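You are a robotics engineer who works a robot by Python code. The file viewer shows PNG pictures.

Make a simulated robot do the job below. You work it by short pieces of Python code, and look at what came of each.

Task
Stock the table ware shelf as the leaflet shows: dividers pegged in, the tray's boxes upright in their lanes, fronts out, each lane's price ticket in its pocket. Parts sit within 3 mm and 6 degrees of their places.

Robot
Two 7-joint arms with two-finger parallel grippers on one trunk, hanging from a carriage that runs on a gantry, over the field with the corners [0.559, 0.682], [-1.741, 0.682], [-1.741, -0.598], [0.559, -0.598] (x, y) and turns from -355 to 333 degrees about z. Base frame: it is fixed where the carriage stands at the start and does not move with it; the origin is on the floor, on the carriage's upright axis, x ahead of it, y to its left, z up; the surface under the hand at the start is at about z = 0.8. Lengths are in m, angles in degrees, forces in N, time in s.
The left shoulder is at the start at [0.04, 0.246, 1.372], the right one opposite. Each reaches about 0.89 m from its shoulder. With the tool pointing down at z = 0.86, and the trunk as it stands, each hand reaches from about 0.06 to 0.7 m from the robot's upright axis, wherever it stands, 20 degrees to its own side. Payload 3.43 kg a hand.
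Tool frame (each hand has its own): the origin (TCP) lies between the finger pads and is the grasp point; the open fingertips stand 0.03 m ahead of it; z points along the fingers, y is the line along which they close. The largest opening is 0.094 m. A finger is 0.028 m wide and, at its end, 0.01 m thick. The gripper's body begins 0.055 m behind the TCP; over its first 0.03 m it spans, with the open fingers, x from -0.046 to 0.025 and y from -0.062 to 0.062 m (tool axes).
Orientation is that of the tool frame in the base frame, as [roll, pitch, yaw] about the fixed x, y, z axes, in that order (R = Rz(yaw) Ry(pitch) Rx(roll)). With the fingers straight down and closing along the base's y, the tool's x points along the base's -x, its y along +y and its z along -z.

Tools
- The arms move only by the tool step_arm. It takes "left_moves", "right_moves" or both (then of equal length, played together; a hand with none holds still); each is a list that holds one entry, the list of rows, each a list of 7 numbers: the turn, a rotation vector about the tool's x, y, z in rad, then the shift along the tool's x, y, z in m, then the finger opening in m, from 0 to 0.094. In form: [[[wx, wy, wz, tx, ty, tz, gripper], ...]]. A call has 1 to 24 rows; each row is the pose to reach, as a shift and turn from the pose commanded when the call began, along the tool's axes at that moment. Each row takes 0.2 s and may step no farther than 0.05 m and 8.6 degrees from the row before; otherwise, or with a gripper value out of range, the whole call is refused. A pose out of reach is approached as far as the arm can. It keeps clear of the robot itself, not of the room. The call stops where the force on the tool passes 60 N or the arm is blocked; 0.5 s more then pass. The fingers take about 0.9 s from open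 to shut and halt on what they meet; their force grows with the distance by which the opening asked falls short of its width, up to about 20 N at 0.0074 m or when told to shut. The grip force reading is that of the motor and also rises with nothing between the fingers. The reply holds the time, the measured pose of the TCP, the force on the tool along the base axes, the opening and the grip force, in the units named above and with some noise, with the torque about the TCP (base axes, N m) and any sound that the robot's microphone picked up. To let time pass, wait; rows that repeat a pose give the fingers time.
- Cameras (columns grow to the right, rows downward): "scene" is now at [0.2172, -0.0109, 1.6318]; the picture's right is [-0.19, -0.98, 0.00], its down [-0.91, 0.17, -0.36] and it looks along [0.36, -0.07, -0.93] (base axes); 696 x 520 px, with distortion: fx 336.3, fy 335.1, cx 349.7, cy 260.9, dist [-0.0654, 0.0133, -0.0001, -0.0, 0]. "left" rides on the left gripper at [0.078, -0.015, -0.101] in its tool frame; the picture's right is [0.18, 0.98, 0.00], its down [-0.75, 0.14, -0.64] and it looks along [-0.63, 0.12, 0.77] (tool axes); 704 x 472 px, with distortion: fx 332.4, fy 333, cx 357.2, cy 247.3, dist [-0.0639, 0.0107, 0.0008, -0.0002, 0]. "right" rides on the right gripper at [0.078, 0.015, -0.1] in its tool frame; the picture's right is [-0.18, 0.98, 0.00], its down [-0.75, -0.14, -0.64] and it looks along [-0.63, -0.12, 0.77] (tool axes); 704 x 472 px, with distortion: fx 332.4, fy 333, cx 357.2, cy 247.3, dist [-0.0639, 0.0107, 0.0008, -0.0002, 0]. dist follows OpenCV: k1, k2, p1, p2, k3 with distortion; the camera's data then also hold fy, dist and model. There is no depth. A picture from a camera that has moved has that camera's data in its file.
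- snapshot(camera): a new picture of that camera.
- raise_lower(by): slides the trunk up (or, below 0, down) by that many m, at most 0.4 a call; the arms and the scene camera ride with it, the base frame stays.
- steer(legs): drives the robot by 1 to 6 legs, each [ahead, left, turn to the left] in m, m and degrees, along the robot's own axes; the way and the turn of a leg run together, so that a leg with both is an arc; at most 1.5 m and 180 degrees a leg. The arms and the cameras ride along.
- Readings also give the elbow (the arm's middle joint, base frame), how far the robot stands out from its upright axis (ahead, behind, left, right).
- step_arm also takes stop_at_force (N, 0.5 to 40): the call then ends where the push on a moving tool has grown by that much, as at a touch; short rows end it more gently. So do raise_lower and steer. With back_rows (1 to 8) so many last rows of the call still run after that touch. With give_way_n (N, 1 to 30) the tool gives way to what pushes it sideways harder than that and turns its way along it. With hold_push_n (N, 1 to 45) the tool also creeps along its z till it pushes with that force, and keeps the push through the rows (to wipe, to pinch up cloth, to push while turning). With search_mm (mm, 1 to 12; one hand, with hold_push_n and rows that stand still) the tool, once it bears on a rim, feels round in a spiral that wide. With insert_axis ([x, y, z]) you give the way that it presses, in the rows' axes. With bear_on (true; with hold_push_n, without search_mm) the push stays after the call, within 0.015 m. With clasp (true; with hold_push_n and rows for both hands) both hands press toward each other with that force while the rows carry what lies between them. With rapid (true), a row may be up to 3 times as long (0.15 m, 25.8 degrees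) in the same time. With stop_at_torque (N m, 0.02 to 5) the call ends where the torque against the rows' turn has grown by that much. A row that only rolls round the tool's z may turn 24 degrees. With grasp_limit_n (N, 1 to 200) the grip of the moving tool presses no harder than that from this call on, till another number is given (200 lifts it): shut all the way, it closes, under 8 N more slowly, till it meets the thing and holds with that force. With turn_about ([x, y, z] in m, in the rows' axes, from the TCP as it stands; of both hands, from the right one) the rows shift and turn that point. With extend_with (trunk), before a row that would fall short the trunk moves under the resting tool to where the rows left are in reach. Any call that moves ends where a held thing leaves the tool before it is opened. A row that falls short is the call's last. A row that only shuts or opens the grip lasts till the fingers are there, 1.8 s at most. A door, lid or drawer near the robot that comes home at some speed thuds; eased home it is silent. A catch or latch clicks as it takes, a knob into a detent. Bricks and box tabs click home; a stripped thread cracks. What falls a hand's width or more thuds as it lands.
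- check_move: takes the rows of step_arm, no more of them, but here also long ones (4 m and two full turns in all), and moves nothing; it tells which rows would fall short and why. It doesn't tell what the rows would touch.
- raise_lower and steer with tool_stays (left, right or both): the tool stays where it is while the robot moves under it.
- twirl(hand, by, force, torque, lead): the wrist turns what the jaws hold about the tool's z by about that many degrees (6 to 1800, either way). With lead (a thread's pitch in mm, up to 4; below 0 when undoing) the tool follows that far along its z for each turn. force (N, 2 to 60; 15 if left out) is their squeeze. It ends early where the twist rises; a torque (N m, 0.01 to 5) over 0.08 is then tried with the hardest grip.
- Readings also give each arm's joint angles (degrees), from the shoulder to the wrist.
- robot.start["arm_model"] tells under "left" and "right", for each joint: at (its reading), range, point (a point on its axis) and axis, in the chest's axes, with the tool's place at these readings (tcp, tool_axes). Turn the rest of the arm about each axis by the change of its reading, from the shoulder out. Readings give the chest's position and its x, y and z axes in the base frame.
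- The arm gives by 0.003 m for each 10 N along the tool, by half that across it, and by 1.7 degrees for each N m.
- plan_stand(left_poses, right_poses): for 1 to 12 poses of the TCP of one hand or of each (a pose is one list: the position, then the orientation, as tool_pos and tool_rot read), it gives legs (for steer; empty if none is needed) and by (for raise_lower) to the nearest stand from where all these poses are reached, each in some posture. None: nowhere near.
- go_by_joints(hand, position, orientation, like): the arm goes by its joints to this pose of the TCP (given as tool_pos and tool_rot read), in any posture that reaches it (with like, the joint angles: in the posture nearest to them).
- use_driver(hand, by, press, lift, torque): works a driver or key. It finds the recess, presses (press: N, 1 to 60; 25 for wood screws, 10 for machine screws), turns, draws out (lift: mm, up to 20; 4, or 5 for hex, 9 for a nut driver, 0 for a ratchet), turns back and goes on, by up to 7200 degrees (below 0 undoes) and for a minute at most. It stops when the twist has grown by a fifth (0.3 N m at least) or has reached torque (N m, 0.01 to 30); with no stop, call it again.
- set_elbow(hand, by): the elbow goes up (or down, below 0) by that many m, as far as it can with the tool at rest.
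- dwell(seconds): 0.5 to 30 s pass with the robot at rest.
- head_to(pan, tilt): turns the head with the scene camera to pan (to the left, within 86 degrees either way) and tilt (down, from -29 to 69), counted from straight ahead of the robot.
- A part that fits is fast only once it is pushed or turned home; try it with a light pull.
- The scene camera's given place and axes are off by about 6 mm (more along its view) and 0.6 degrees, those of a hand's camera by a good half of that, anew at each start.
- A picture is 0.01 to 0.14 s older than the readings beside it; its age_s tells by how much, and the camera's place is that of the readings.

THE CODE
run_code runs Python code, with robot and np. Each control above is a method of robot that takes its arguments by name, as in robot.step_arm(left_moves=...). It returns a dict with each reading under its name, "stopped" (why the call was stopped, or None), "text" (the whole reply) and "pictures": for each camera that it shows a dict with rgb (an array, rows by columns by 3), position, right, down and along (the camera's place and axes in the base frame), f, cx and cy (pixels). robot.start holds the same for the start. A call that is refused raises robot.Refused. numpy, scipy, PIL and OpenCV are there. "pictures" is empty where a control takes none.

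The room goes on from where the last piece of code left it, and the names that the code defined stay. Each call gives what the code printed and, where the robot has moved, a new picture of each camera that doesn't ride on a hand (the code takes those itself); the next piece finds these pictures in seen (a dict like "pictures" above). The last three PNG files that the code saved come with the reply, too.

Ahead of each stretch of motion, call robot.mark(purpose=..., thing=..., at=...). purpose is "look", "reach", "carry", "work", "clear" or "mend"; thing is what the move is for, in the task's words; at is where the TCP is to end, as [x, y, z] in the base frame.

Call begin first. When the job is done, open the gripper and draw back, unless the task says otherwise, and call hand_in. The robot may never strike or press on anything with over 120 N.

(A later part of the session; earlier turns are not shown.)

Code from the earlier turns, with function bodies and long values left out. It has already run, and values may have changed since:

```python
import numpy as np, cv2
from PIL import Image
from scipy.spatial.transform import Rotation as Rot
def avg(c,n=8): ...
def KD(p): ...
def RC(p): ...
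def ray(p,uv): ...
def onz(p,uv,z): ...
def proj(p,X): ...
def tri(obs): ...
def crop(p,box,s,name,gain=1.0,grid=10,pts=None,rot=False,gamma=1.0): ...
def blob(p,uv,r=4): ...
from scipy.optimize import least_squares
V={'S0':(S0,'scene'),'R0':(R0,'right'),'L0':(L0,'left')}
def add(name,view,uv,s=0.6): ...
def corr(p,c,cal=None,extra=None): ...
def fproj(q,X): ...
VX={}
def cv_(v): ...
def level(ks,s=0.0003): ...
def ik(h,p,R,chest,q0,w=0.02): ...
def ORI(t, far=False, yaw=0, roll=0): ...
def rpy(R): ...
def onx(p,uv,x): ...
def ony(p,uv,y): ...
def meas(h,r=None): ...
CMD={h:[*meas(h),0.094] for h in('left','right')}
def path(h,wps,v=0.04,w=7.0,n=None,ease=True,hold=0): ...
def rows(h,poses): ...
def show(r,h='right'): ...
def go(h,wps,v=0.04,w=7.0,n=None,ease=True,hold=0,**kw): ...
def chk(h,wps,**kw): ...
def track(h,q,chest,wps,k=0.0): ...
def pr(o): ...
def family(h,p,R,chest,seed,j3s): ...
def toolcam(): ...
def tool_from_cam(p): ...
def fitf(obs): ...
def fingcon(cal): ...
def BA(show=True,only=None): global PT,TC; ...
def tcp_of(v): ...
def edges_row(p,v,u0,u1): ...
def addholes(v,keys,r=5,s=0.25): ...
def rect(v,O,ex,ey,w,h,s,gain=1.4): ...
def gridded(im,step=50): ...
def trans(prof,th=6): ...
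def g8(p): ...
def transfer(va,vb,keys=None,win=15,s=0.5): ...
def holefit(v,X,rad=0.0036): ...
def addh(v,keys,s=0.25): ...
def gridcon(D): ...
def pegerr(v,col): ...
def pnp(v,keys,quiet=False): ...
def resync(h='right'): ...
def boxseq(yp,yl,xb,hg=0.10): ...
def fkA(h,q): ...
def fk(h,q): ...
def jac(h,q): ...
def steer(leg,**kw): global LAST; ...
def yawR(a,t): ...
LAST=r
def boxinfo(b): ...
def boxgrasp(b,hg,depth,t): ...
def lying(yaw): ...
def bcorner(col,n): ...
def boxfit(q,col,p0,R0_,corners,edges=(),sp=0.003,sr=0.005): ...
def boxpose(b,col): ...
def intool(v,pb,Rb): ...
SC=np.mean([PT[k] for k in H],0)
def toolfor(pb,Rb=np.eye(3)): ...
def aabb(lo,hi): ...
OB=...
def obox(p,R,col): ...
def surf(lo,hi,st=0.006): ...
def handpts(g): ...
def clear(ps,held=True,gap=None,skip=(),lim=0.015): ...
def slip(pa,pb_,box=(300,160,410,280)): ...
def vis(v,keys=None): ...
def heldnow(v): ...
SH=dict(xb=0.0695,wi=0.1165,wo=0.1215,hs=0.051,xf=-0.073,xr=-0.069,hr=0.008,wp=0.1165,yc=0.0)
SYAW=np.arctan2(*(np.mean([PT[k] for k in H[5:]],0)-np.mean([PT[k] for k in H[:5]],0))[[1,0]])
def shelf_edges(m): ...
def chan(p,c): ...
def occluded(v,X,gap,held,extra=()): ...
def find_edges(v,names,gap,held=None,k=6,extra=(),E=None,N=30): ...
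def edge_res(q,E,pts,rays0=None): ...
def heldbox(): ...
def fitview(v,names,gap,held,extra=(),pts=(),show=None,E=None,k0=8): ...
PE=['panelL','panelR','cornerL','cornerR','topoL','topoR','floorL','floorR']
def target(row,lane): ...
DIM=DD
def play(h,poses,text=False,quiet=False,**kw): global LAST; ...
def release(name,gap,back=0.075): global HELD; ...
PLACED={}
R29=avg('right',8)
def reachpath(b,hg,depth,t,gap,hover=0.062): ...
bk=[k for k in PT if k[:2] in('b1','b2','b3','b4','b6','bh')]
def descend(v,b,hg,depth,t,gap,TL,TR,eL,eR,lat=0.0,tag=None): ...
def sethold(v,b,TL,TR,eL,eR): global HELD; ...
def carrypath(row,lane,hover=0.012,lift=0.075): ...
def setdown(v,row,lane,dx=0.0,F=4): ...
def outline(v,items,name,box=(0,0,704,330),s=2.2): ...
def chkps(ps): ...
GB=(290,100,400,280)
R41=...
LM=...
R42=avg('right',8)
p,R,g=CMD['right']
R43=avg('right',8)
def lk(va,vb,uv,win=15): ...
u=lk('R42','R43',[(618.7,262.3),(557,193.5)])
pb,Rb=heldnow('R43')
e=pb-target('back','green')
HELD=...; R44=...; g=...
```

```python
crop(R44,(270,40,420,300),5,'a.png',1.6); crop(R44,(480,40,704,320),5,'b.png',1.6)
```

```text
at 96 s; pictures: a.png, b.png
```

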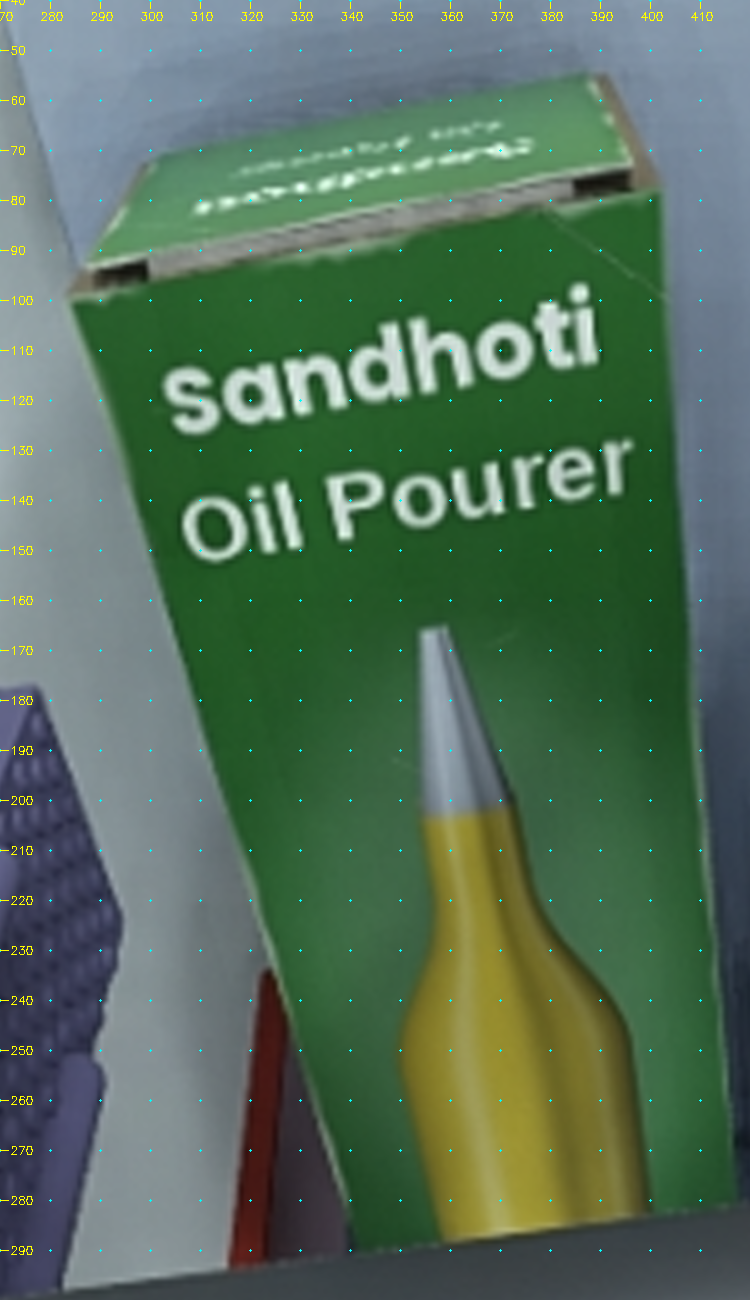

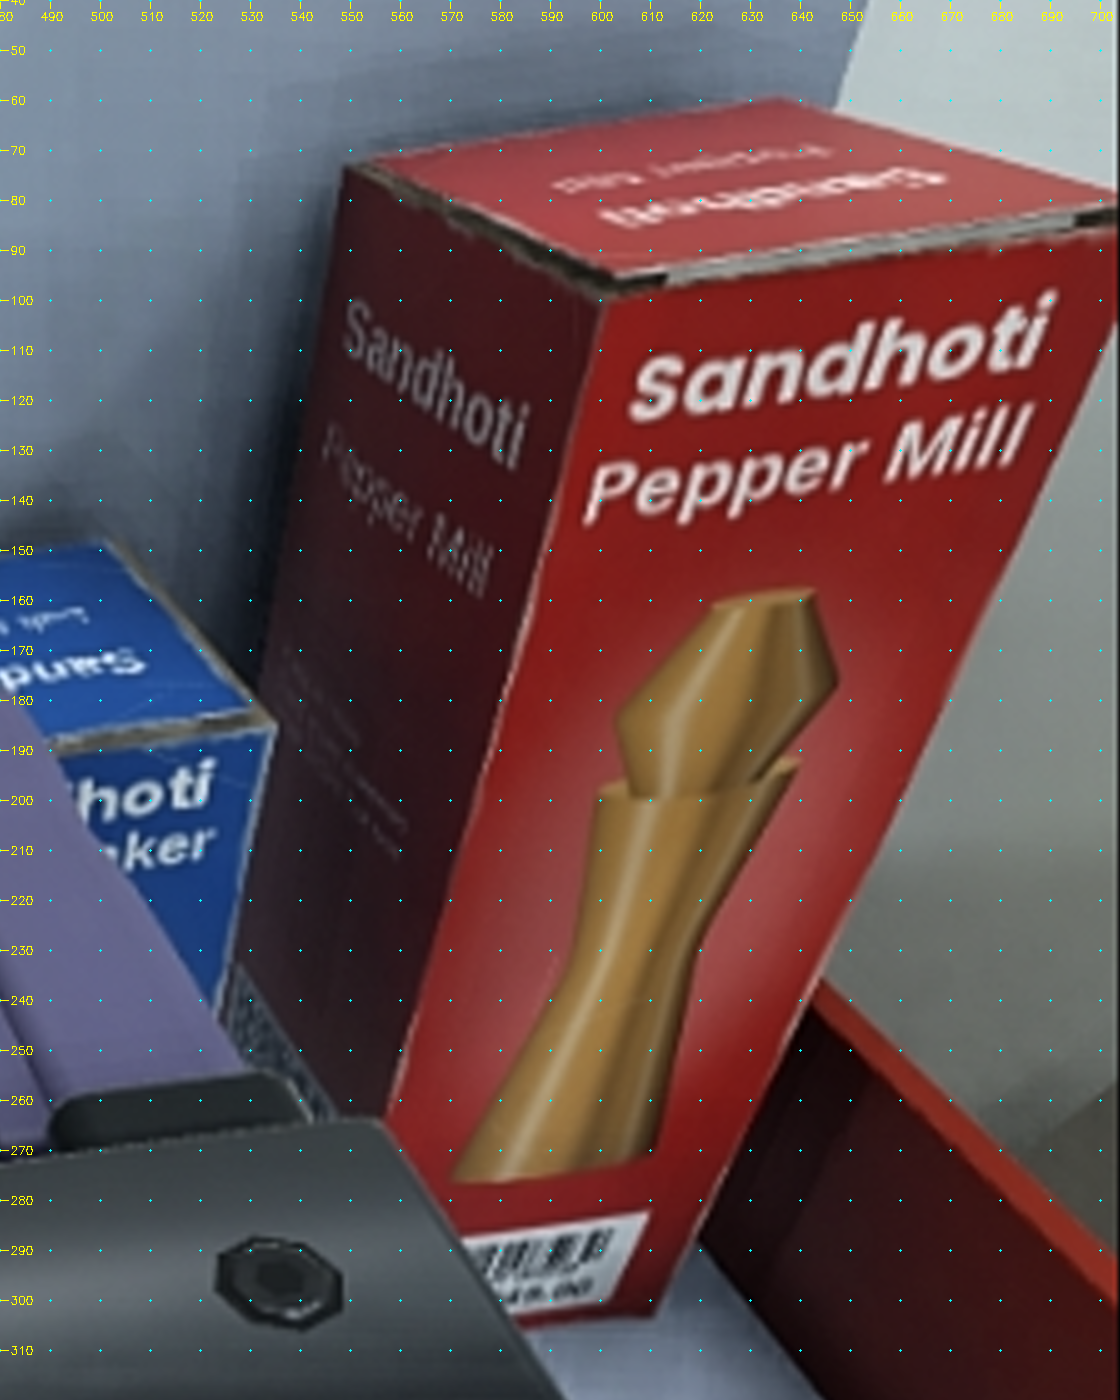

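```python
OBsave=dict(OB)
for k in('red_back',): OB.pop(k)
E=shelf_edges(SH)
man=[('topoR',(660,248.5)),('topoR',(690,275)),('floorR',(625,293.5)),('floorR',(640,314)),('topoL',(321,245)),('topoL',(316,288)),('panelR',(652.5,43)),('panelR',(648,59))]
OB=OBsave
ep=find_edges('R44',['panelL','panelR'],0.067,None,3,N=60)+[(n,np.array(u,float)) for n,u in man]
def f(x):
    q=corr(R44,'right',None,x); return np.r_[edge_res(q,E,ep)/0.6,x/np.r_[[0.002]*3,[0.0015]*3],(fproj(q,LM['blue_fTR'][None])[0]-(535.3,184.7))/0.7]
s=least_squares(f,VX['R44'],x_scale=1e-3,loss='soft_l1'); VX['R44']=s.x; print((RC(R44).T@s.x[3:]*1000).round(1),(s.fun*0.6).round(1)[-16:])
q=cv_('R44')
print('red fBR',(onz(q,[(611,303.3)],SC[2])[0]-target('back','red')-bcorner('red','fBR')).round(4))
print('red fTL',tri([(cv_('R36'),(298.3,136.5)),(q,(601,99.7))]),target('back','red')+bcorner('red','fTL'))
LM['red_fTL']=tri([(cv_('R36'),(298.3,136.5)),(q,(601,99.7))])[0]
pb,Rb=boxfit(q,'green',target('back','green')-[0,0,0.0015],np.eye(3),{'fTL':(283.5,99.5),'fTR':(402.3,77.3),'bTR':(391.7,54.5)},[('fTL','fBL',(340.5,290)),('fTR','fBR',(417.3,280)),('fTL','fBL',(314,198)),('fTR','fBR',(409.7,190))],sp=0.004,sr=0.003); print(((pb-target('back','green'))*1000).round(1),rpy(Rb).round(2))
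print('green tops',onx(q,[(283.5,99.5),(402.3,77.3)],pb[0]-0.02775).round(4))
LM['green_fTL'],LM['green_fTR']=onx(q,[(283.5,99.5),(402.3,77.3)],pb[0]-0.02775)
```

```text
[-1.7  0.3 -1.4] [ 0.1  1.   0.2 -0.6 -0.4 -0.5 -0.2  0.1  0.1  0.4 -0.1 -0.   0.9 -0.2
 -0.6 -0.8]
red fBR [-0.0027  0.0006  0.    ]
red fTL (array([ 0.70029625, -0.01928725,  1.08254967]), [array([0.33, 1.92]), array([ 0.17, -2.03])]) [ 0.70215098 -0.01816541  1.08277483]
boxfit [ 0.14 -0.1  -0.09] [-1.1 -0.5  0.1] res [ 0.6 -0.5 -0.7 -0.1 -0.9  0.6 -0.   0.6 -0.8  1.3]
[-0.8 -0.  -1.4] [ 0.14 -0.1  -0.09]
green tops [[0.7011 0.1326 1.1062]
 [0.7011 0.0761 1.1061]]
at 96 s; pictures: none, as the robot has not moved
```

```python
def vline(obs,x0):
    def f(x):
        r=[]
        for v,uv in obs:
            q=cv_(v); n=np.cross(np.r_[x,0.92]-q['position'],np.r_[x,1.1]-q['position']); r.append(ray(q,[uv])[0]@n/np.linalg.norm(n)*332)
        return r
    s=least_squares(f,x0,x_scale=1e-3); return s.x.round(4),s.fun.round(1)
print('red fL',vline([('R36',(298.3,136.5)),('R36',(343.5,289)),('R36',(320,212)),('R44',(601,99.7)),('R44',(557.5,262)),('R44',(580,180))],[0.702,-0.018]),(target('back','red')+bcorner('red','fTL'))[:2])
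print('red fR',vline([('R36',(406,117)),('R36',(420,279)),('R44',(703,105)),('R44',(611,303.3)),('R44',(660,200))],[0.702,-0.073]),(target('back','red')+bcorner('red','fTR'))[:2])
print('red bL',vline([('R36',(310,104)),('R44',(548.7,73.3)),('R44',(534,165)),('R41',(633.7,120.3)),('R41',(594,243))],[0.757,-0.018]),(target('back','red')+bcorner('red','bTL'))[:2])
print('blue fR',vline([('R29',(397.5,129.5)),('R29',(411,272.7)),('R44',(535.3,184.7)),('R44',(524.5,243)),('R41',(620.5,284.7))],[0.704,0.005]),(target('back','blue')+bcorner('blue','fTR'))[:2])
```

```text
red fL (array([ 0.7   , -0.0193]), array([ 0.3,  0.1, -0.4, -0.1,  0.2, -0.1])) [ 0.70215098 -0.01816541]
red fR (array([ 0.6995, -0.0731]), array([ 0. , -0. ,  0.2, -0.2, -0. ])) [ 0.70215098 -0.07346541]
red bL (array([ 0.7567, -0.0192]), array([-0.3,  0.7,  0.6, -0.5, -0.3])) [ 0.75715098 -0.01816541]
blue fR (array([0.7038, 0.0047]), array([-0.1, -0.3,  0.5,  0.4, -0.4])) [0.70465098 0.00498459]
at 96 s; pictures: none, as the robot has not moved
```

```python
up=np.array([0.5,0,0.866]); O=PT['lfFL']+up*0.008+np.array([0,0.008,0])
A=rect('R7',O,np.array([0,-1.,0]),-up,0.16,0.11,8000)
Image.fromarray(gridded(A)).save('a.png')
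for x in (200,270,340,560,610,660,880,950,1020): print('  col',x,trans(A[:,x-25:x+25].mean(1),4))
for x in (455,762): print(' div',x,trans(A[:,x-8:x+8].mean(1),2.5))
for y in (270,590): print(' row',y,trans(A[y-30:y+30].mean(0),4))
```

```text
col 200 [63, 122, 146, 399, 463, 716, 732, 795, 870]
  col 270 [64, 121, 147, 400, 463, 716, 733, 764, 795, 871]
  col 340 [64, 121, 148, 401, 464, 717, 734, 765, 796, 871]
  col 560 [49, 65, 122, 159, 176, 376, 395, 476, 712, 735, 799, 875]
  col 610 [65, 124, 160, 177, 377, 396, 477, 713, 736, 799, 875]
  col 660 [51, 65, 125, 160, 177, 377, 396, 477, 713, 736, 800, 816, 876]
  col 880 [71, 128, 153, 169, 392, 406, 420, 471, 485, 709, 724, 740, 803, 818]
  col 950 [71, 128, 153, 169, 393, 408, 422, 469, 484, 709, 724, 744, 782, 804]
  col 1020 [57, 71, 128, 156, 171, 391, 407, 472, 485, 707, 724, 745, 784, 804]
 div 455 [50, 64, 81, 106, 120, 137, 148, 713, 725, 738, 761, 774, 793, 871]
 div 762 [49, 66, 85, 114, 125, 139, 151, 170, 722, 740, 761, 774, 784, 877]
 row 270 [9, 38, 55, 65, 85, 122, 136, 153, 396, 425, 439, 460, 472, 489, 717, 739, 753, 766, 780, 822, 837, 1060, 1080, 1135, 1166, 1207, 1224]
 row 590 [2, 14, 25, 33, 52, 70, 84, 101, 136, 148, 392, 425, 449, 463, 475, 488, 715, 737, 752, 765, 779, 820, 838, 1081, 1132, 1162, 1206, 1226]
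at 96 s; pictures: a.png
```

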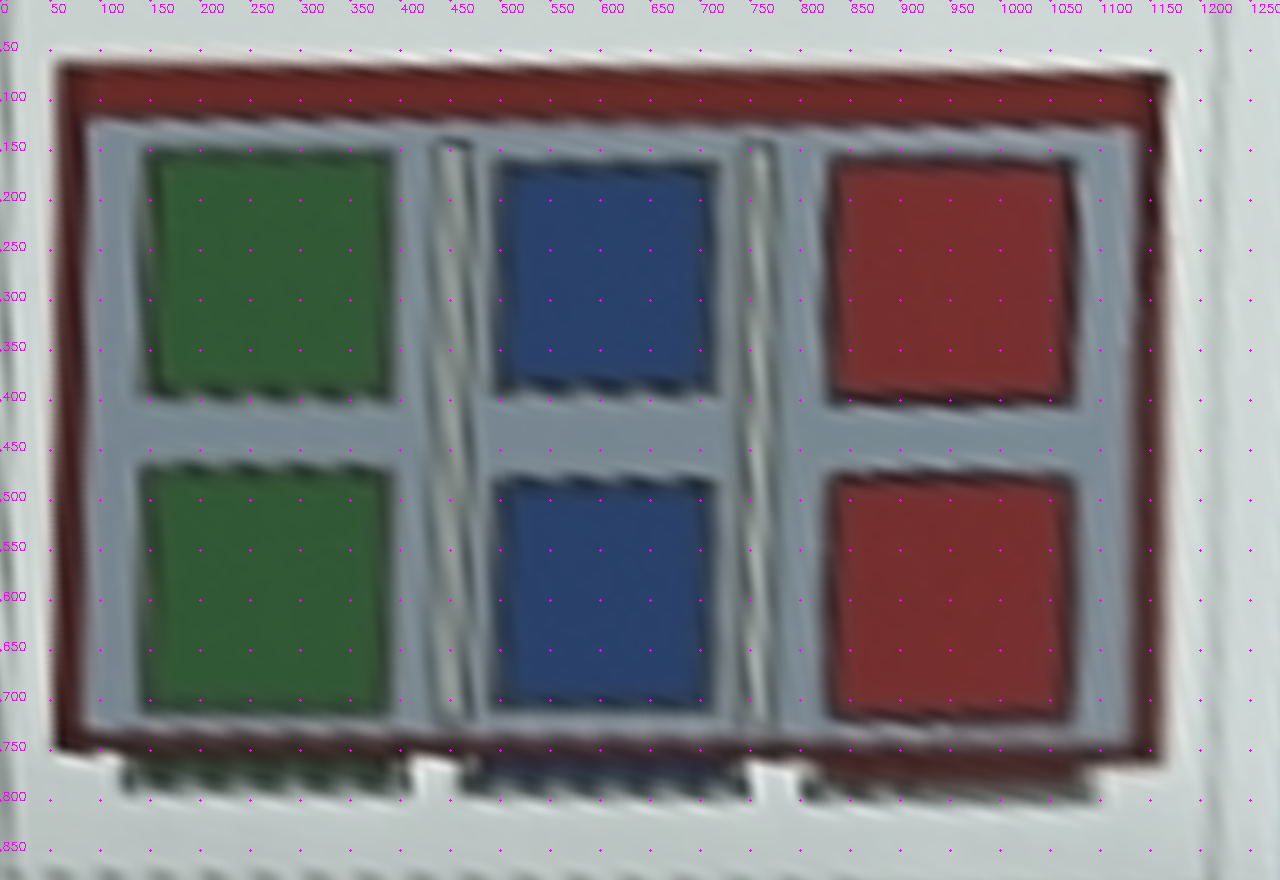

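```python
def target(row,lane): return SC+[0.0343 if row=='back' else -0.0358,{'green':0.075,'blue':0.0001,'red':-0.0763}[lane],0]
DIM['blue']=(0.0507,0.0503,0.1175); DIM['red']=(0.056,0.0542,0.1635)
ps,g,Rg=reachpath('b1',0.097,0.014,-7,0.064)
robot.mark(purpose='reach',thing='blue box (salt shaker), front row',at=g.tolist())
play('right',ps)
R45=avg('right',6); V['R45']=(R45,'right'); print(tcp_of('R45')[0])
crop(R45,(200,30,600,310),4,'a.png',1.5,grid=10,pts=vis('R45',bk))
```

```text
t 99.2 stop None pos [0.4747, 0.2246, 0.9015] err mm [-2.1 -0.7 -1.1] rot err [0.19 0.12 0.34] F [0.3, 0.3, 0.1] T [0.01, -0.02, 0.02] gap 0.0644 0.1 q [107.2, -8.9, -118.6, 64.8, -71.3, 35.2, -22.4] chest [-0.039, 0.1742, 1.1532]
[0.47537963 0.22606766 0.90336831]
at 99 s; pictures: scene, a.png
```

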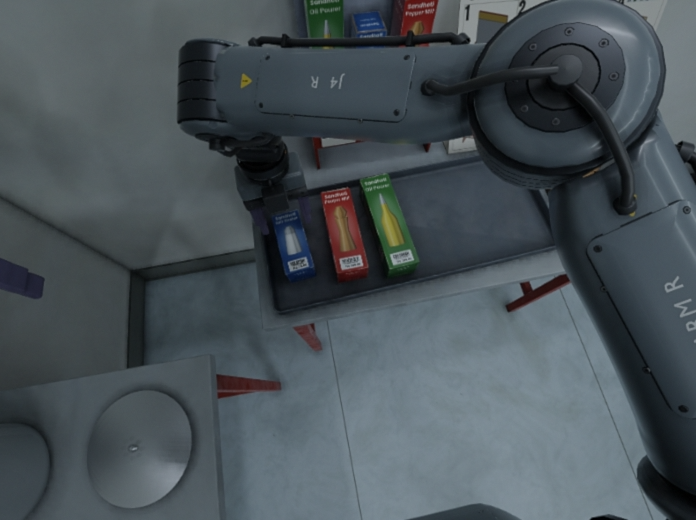

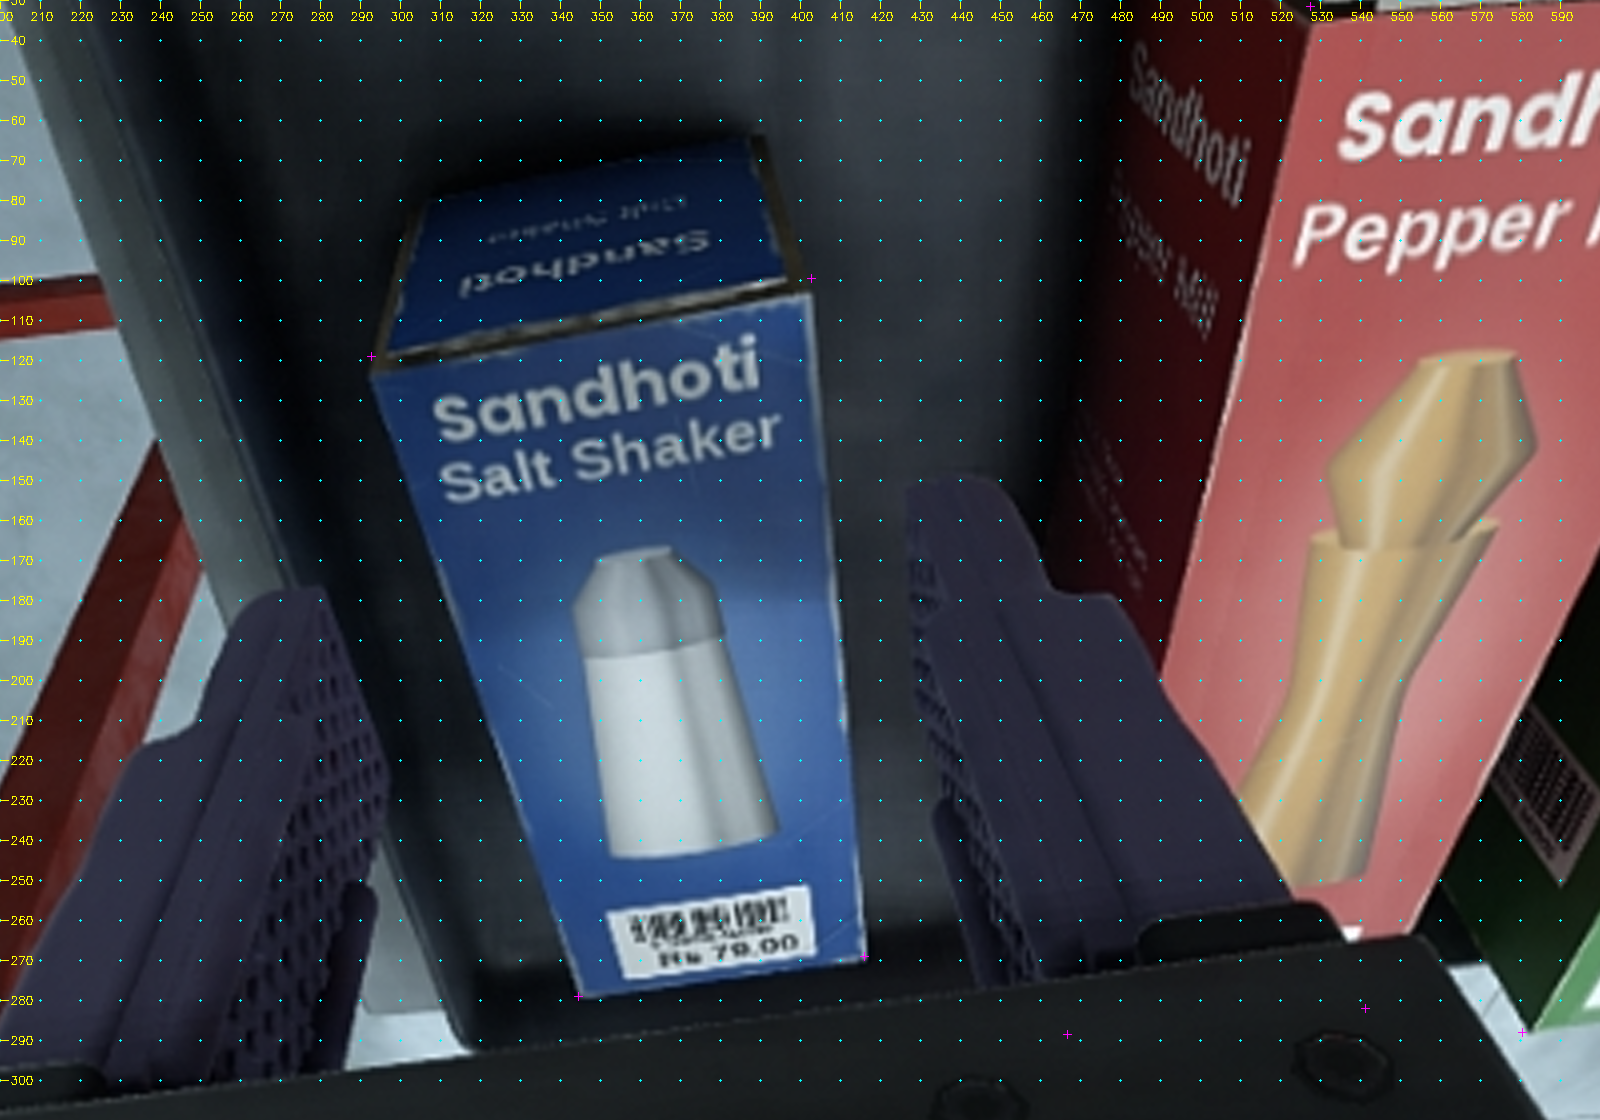

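```python
crop(R45,(190,30,330,200),8,'a.png',2.6)
q=cv_('R45')
for u in [(236,100),(241,100),(248,100),(258,100)]: print(u,[onz(q,[u],z)[0].round(4).tolist() for z in (0.804,0.81,0.818)])
print('tray corner',tri([(cv_('S22'),(257.5,203)),(cv_('L0'),(258,134)),(cv_('S7'),(279,311))]))
```

```text
(236, 100) [[0.4924, 0.2936, 0.804], [0.4946, 0.2914, 0.81], [0.4977, 0.2884, 0.818]]
(241, 100) [[0.492, 0.2907, 0.804], [0.4943, 0.2886, 0.81], [0.4974, 0.2857, 0.818]]
(248, 100) [[0.4916, 0.2866, 0.804], [0.4939, 0.2846, 0.81], [0.497, 0.2819, 0.818]]
(258, 100) [[0.491, 0.2808, 0.804], [0.4933, 0.279, 0.81], [0.4964, 0.2765, 0.818]]
tray corner (array([0.55539514, 0.28162409, 0.82098896]), [array([0.16, 0.48]), array([-0.39,  0.42]), array([-0.29, -0.03])])
at 99 s; pictures: a.png
```

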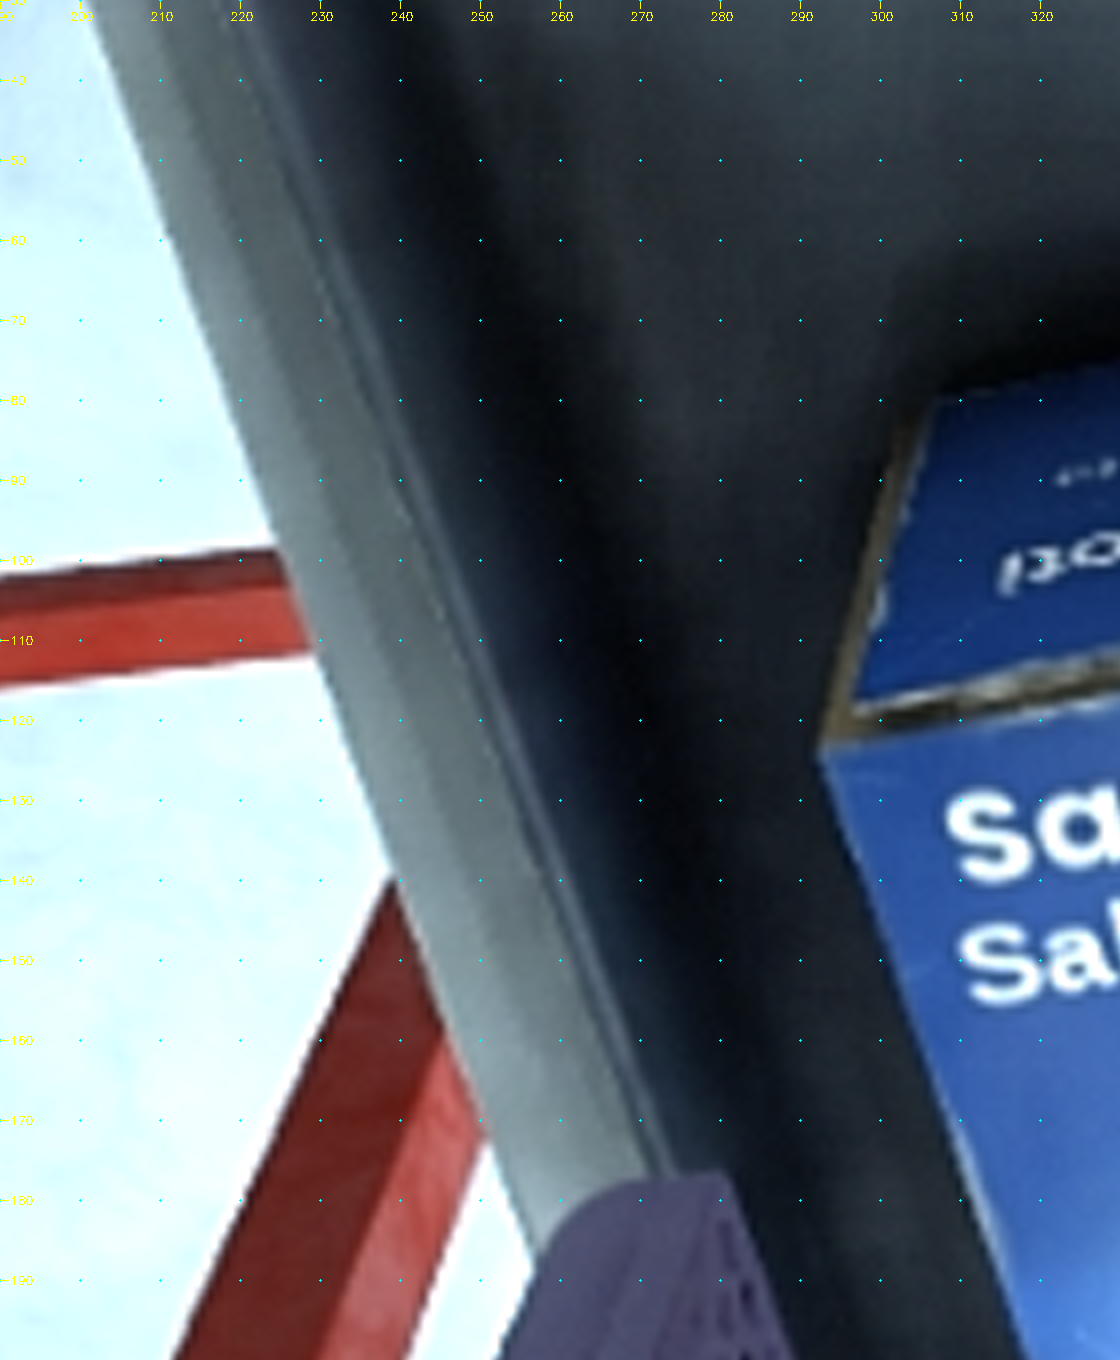

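```python
ps=descend('R45','b1',0.096,0.014,-7,0.064,(292.5,123.7),(402.8,103),(345,279),(416.3,269.5))
play('right',ps)
R46=avg('right',6); V['R46']=(R46,'right'); print(tcp_of('R46')[0])
crop(R46,(250,110,450,305),7,'a.png',2.0)
if np.linalg.norm(LAST['right_force'])<3:
    p,R,_=CMD['right']; play('right',[(p,R,0.03)])
    R47=avg('right',6); V['R47']=(R47,'right'); slip(R46,R47)
```

```text
boxfit [ 0.02 -0.02  0.21] [-0.3  0.3  0.3] res [ 0.2 -0.3  0.1  0.2 -0.4 -0.2]
yaw 5.44 move [  4.1  -0.6 -62.5]
t 100.9 stop None pos [0.4808, 0.225, 0.8387] err mm [-0.1  0.3 -1.5] rot err [ 0.21 -0.21  0.39] F [-0.4, 0.0, 0.9] T [0.02, -0.01, -0.05] gap 0.0644 0.1 q [100.5, -10.4, -121.7, 61.3, -67.2, 30.9, -22.5] chest [-0.0389, 0.1741, 1.1532]
[0.47996446 0.22605975 0.83915536]
t 101.7 stop None pos [0.4808, 0.2251, 0.8385] err mm [-0.1  0.4 -1.7] rot err [ 0.3  -0.2   0.37] F [0.7, -0.6, -0.1] T [0.04, 0.03, -0.03] gap 0.0536 19.9 q [100.4, -10.4, -121.7, 61.3, -67.2, 30.8, -22.5] chest [-0.0389, 0.1741, 1.1532]
slip px upper [0.75 0.32] lower [0.6 0.4]
at 102 s; pictures: scene, a.png
```

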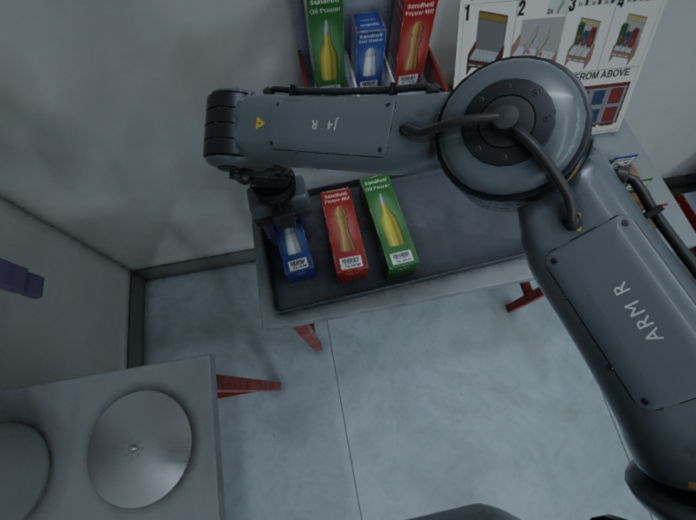

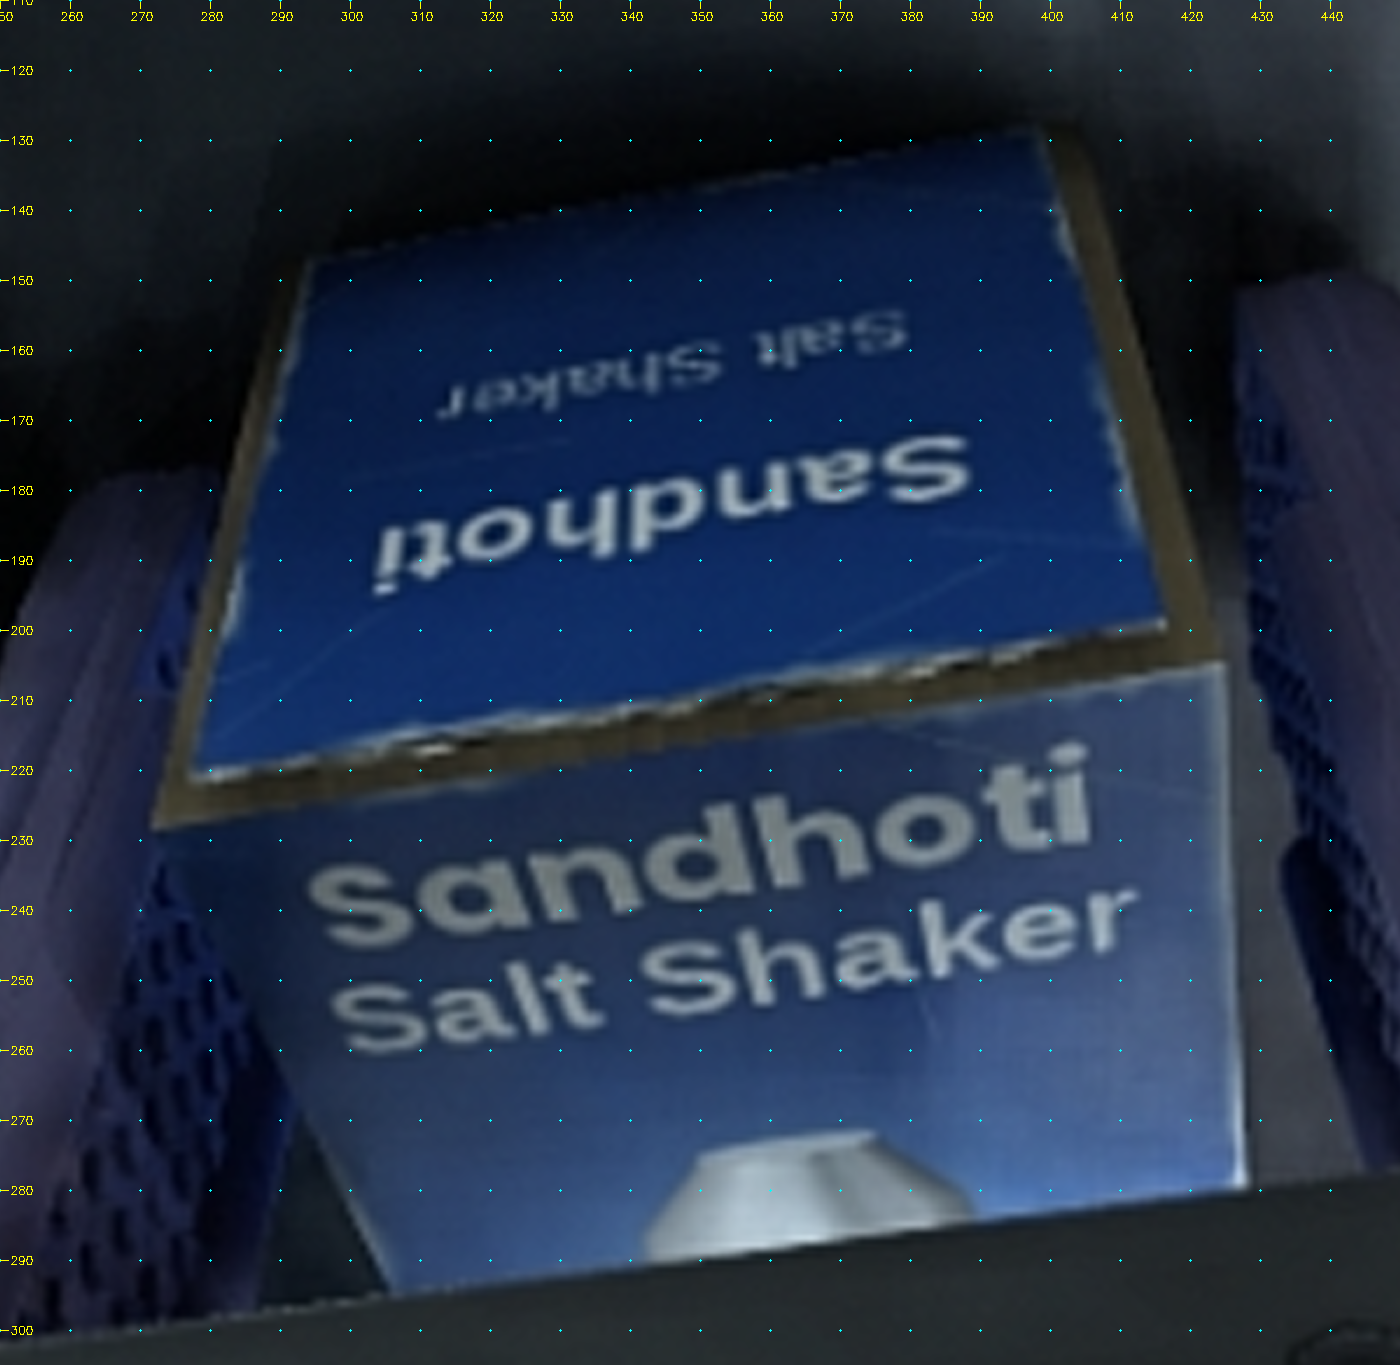

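```python
sethold('R46','b1',(271.6,228.7),(425,204.3),(307,294.5),(428.3,279.5))
print('depth of TCP below front face',(HELD['R'].T@(-HELD['p']))[0]+DIM['blue'][0]/2)
def carryfront(lane,hover=0.012,lift=0.075):
    p,R,g=CMD['right']; tp,tR=toolfor(target('front',lane),Rot.from_euler('z',SYAW).as_matrix()); Rs=lambda s:R@Rot.from_rotvec(Rot.from_matrix(R.T@tR).as_rotvec()*s).as_matrix()
    wp=[(p+[-0.002,0,lift],R,g),((0.495,p[1]*0.55+tp[1]*0.45,tp[2]+0.005),Rs(0.45),g),((0.555,tp[1],tp[2]+0.065),Rs(0.92),g),(tp+[-0.012,0,0.062],tR,g),(tp+[0,0,0.035],tR,g),(tp+[0,0,hover],tR,g)]
    return path('right',wp,v=0.04,w=7.8),tp,tR
resync(); ps,tp,tR=carryfront('blue'); print(len(ps),tp)
clear(ps,gap=0.0536); ok=chkps(ps)
```

```text
boxfit [ 0.01  0.03 -0.1 ] [-0.8 -1.   0.1] res [ 1.  -0.9  0.4  0.4 -1.5 -0.4]
held [-0.0953  0.      0.021 ] pitch -6.64
depth of TCP below front face 0.015484200865412075
21 [0.64938519 0.03009897 1.01632927]
clearances: {'held-d1': (np.float64(6.7), 19), 'held-d2': (np.float64(6.9), 19), 'held-table': (np.float64(8.3), 1), 'held-rail': (np.float64(8.8), 21), 'held-floor': (np.float64(12.0), 21), 'fing-table': (np.float64(12.1), 1)}
every row is in reach
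at 102 s; pictures: scene
```

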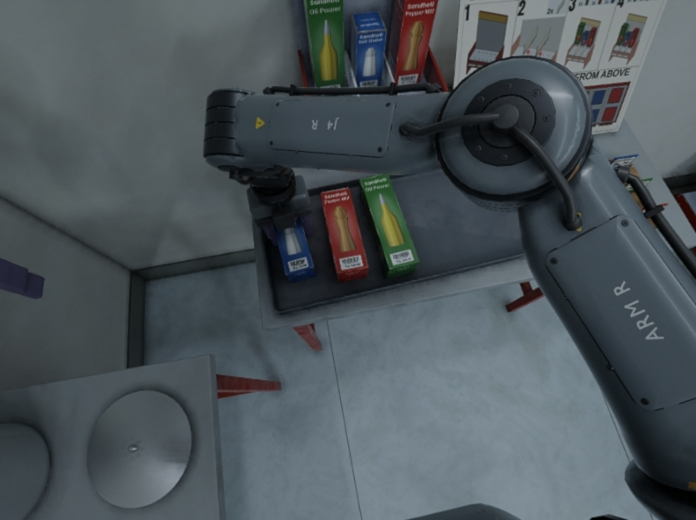

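```python
robot.mark(purpose='carry',thing='blue box (salt shaker), front row',at=tp.tolist())
play('right',ps)
R48=avg('right',8); V['R48']=(R48,'right'); slip(R47,R48)
fitview('R48',PE,0.0536,heldbox())
pb,Rb=heldnow('R48'); print(((pb-target('front','blue'))*1000).round(1),rpy(Rb).round(2))
crop(R48,(0,0,704,400),2.2,'a.png',1.4,grid=0,pts=fproj(cv_('R48'),np.array(list(LM.values()))))
```

```text
t 106.3 stop None pos [0.6508, 0.0275, 1.0293] err mm [ 1.4 -2.6  1. ] rot err [-0.    0.16  0.18] F [0.0, 0.0, -1.5] T [0.04, 0.0, -0.01] gap 0.0533 20.2 q [112.6, 29.9, -132.3, 103.3, -8.5, -62.2, -46.6] chest [-0.039, 0.1742, 1.1527]
slip px upper [ 0.07 -0.02] lower [ 0.06 -0.07]
fit R48 [ 0.01  0.01 -0.03] [-0.8 -0.   0.9] sd [1.2 0.8 1.1] {'panelL': (1, 0.2), 'topoR': (9, -0.0)}
[ 1.7 -1.6 13.8] [-0.01  0.08  0.13]
at 106 s; pictures: scene, a.png
```

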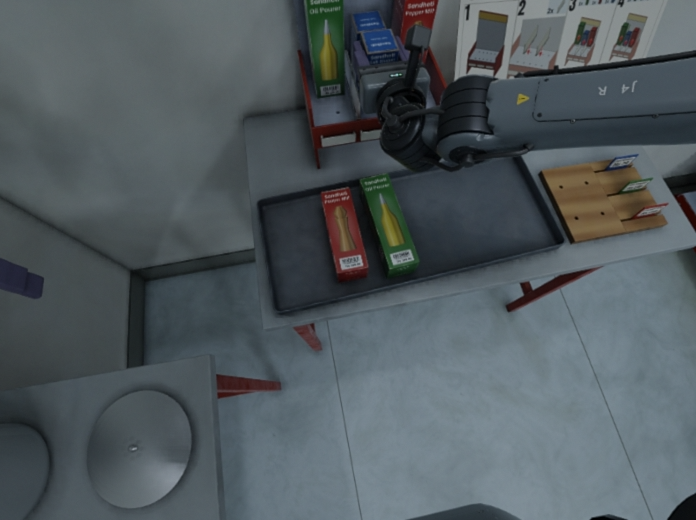

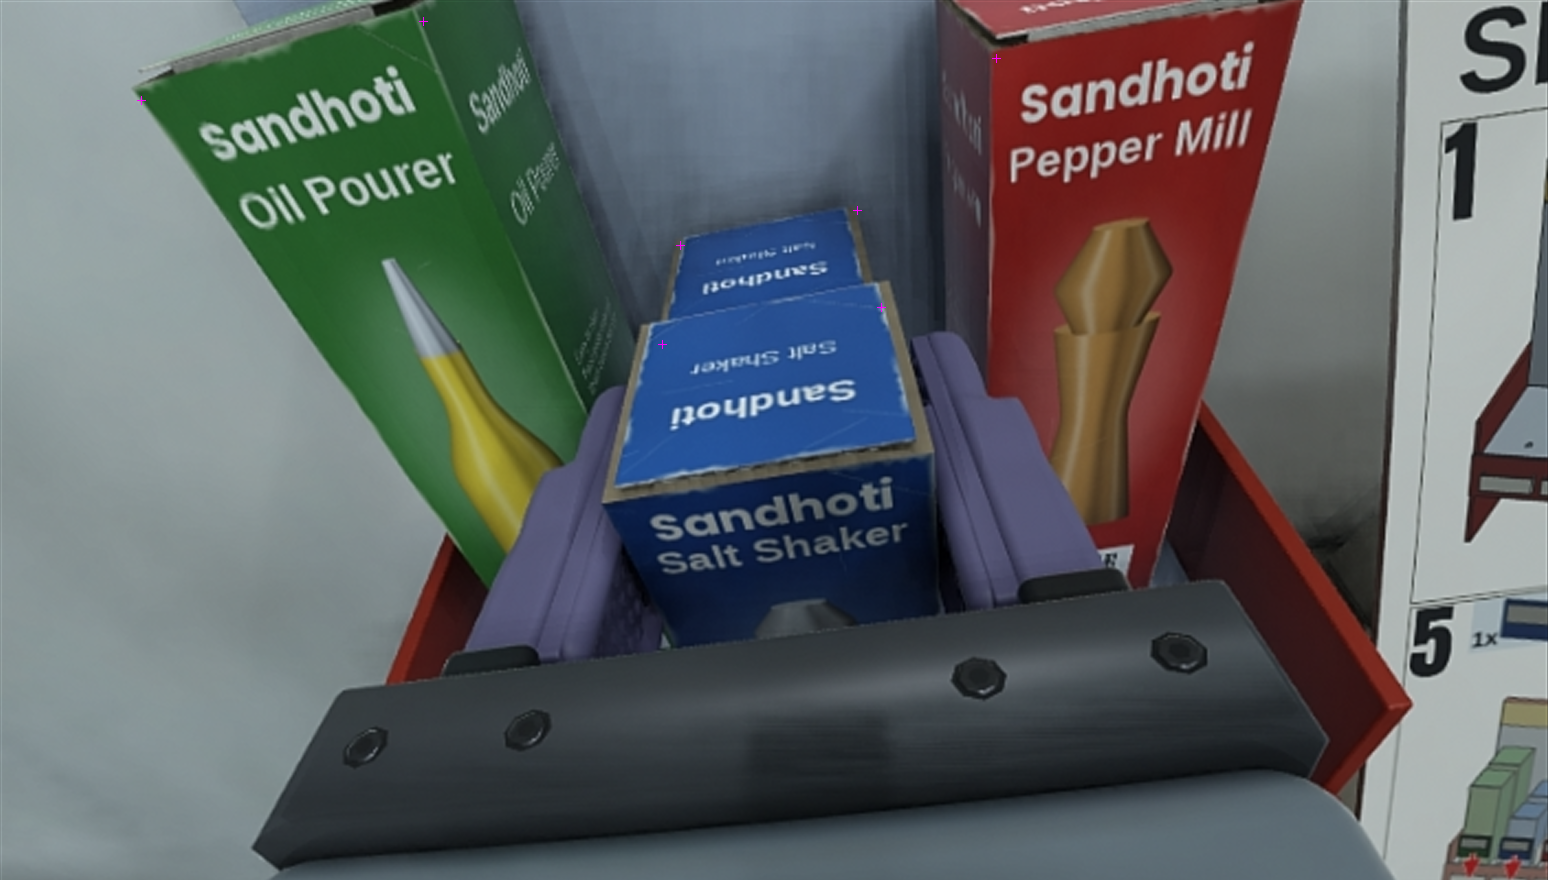

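```python
def E2():
    E=shelf_edges(SH)
    for n,xy,h in(('gfL',(0.7011,0.1326),0.18),('gfR',(0.7011,0.0761),0.18),('rfL',(0.7000,-0.0193),0.155),('rfR',(0.6995,-0.0731),0.155)):
        E[n]=(np.r_[xy,SC[2]+0.06],np.r_[xy,SC[2]+h],'lum')
    return E
def manfit(v,man,pts=(),sp=0.0015):
    E=E2(); ep=[(n,np.array(u,float)) for n,u in man]
    def f(x):
        q=corr(V[v][0],V[v][1],None,x); return np.concatenate([edge_res(q,E,ep)/0.7]+[(fproj(q,np.array(X)[None])[0]-uv)/s_ for X,uv,s_ in pts]+[x/np.r_[[0.002]*3,[sp]*3]])
    s=least_squares(f,VX.get(v,np.zeros(6)),x_scale=1e-3,loss='soft_l1'); VX[v]=s.x; C=np.linalg.inv(s.jac.T@s.jac); Rw=RC(V[v][0]).T
    print('manfit',v,np.degrees(s.x[:3]).round(2),(Rw@s.x[3:]*1000).round(1),'sd',(np.sqrt(np.diag(Rw@C[3:,3:]@Rw.T))*1000).round(1),'res',s.fun[:-6].round(1))
crop(R48,(40,0,290,330),4,'a.png',1.6); crop(R48,(410,0,660,370),4,'b.png',1.6); crop(R29,(560,260,660,370),8,'c.png',1.6)
```

```text
at 106 s; pictures: a.png, b.png, c.png
```

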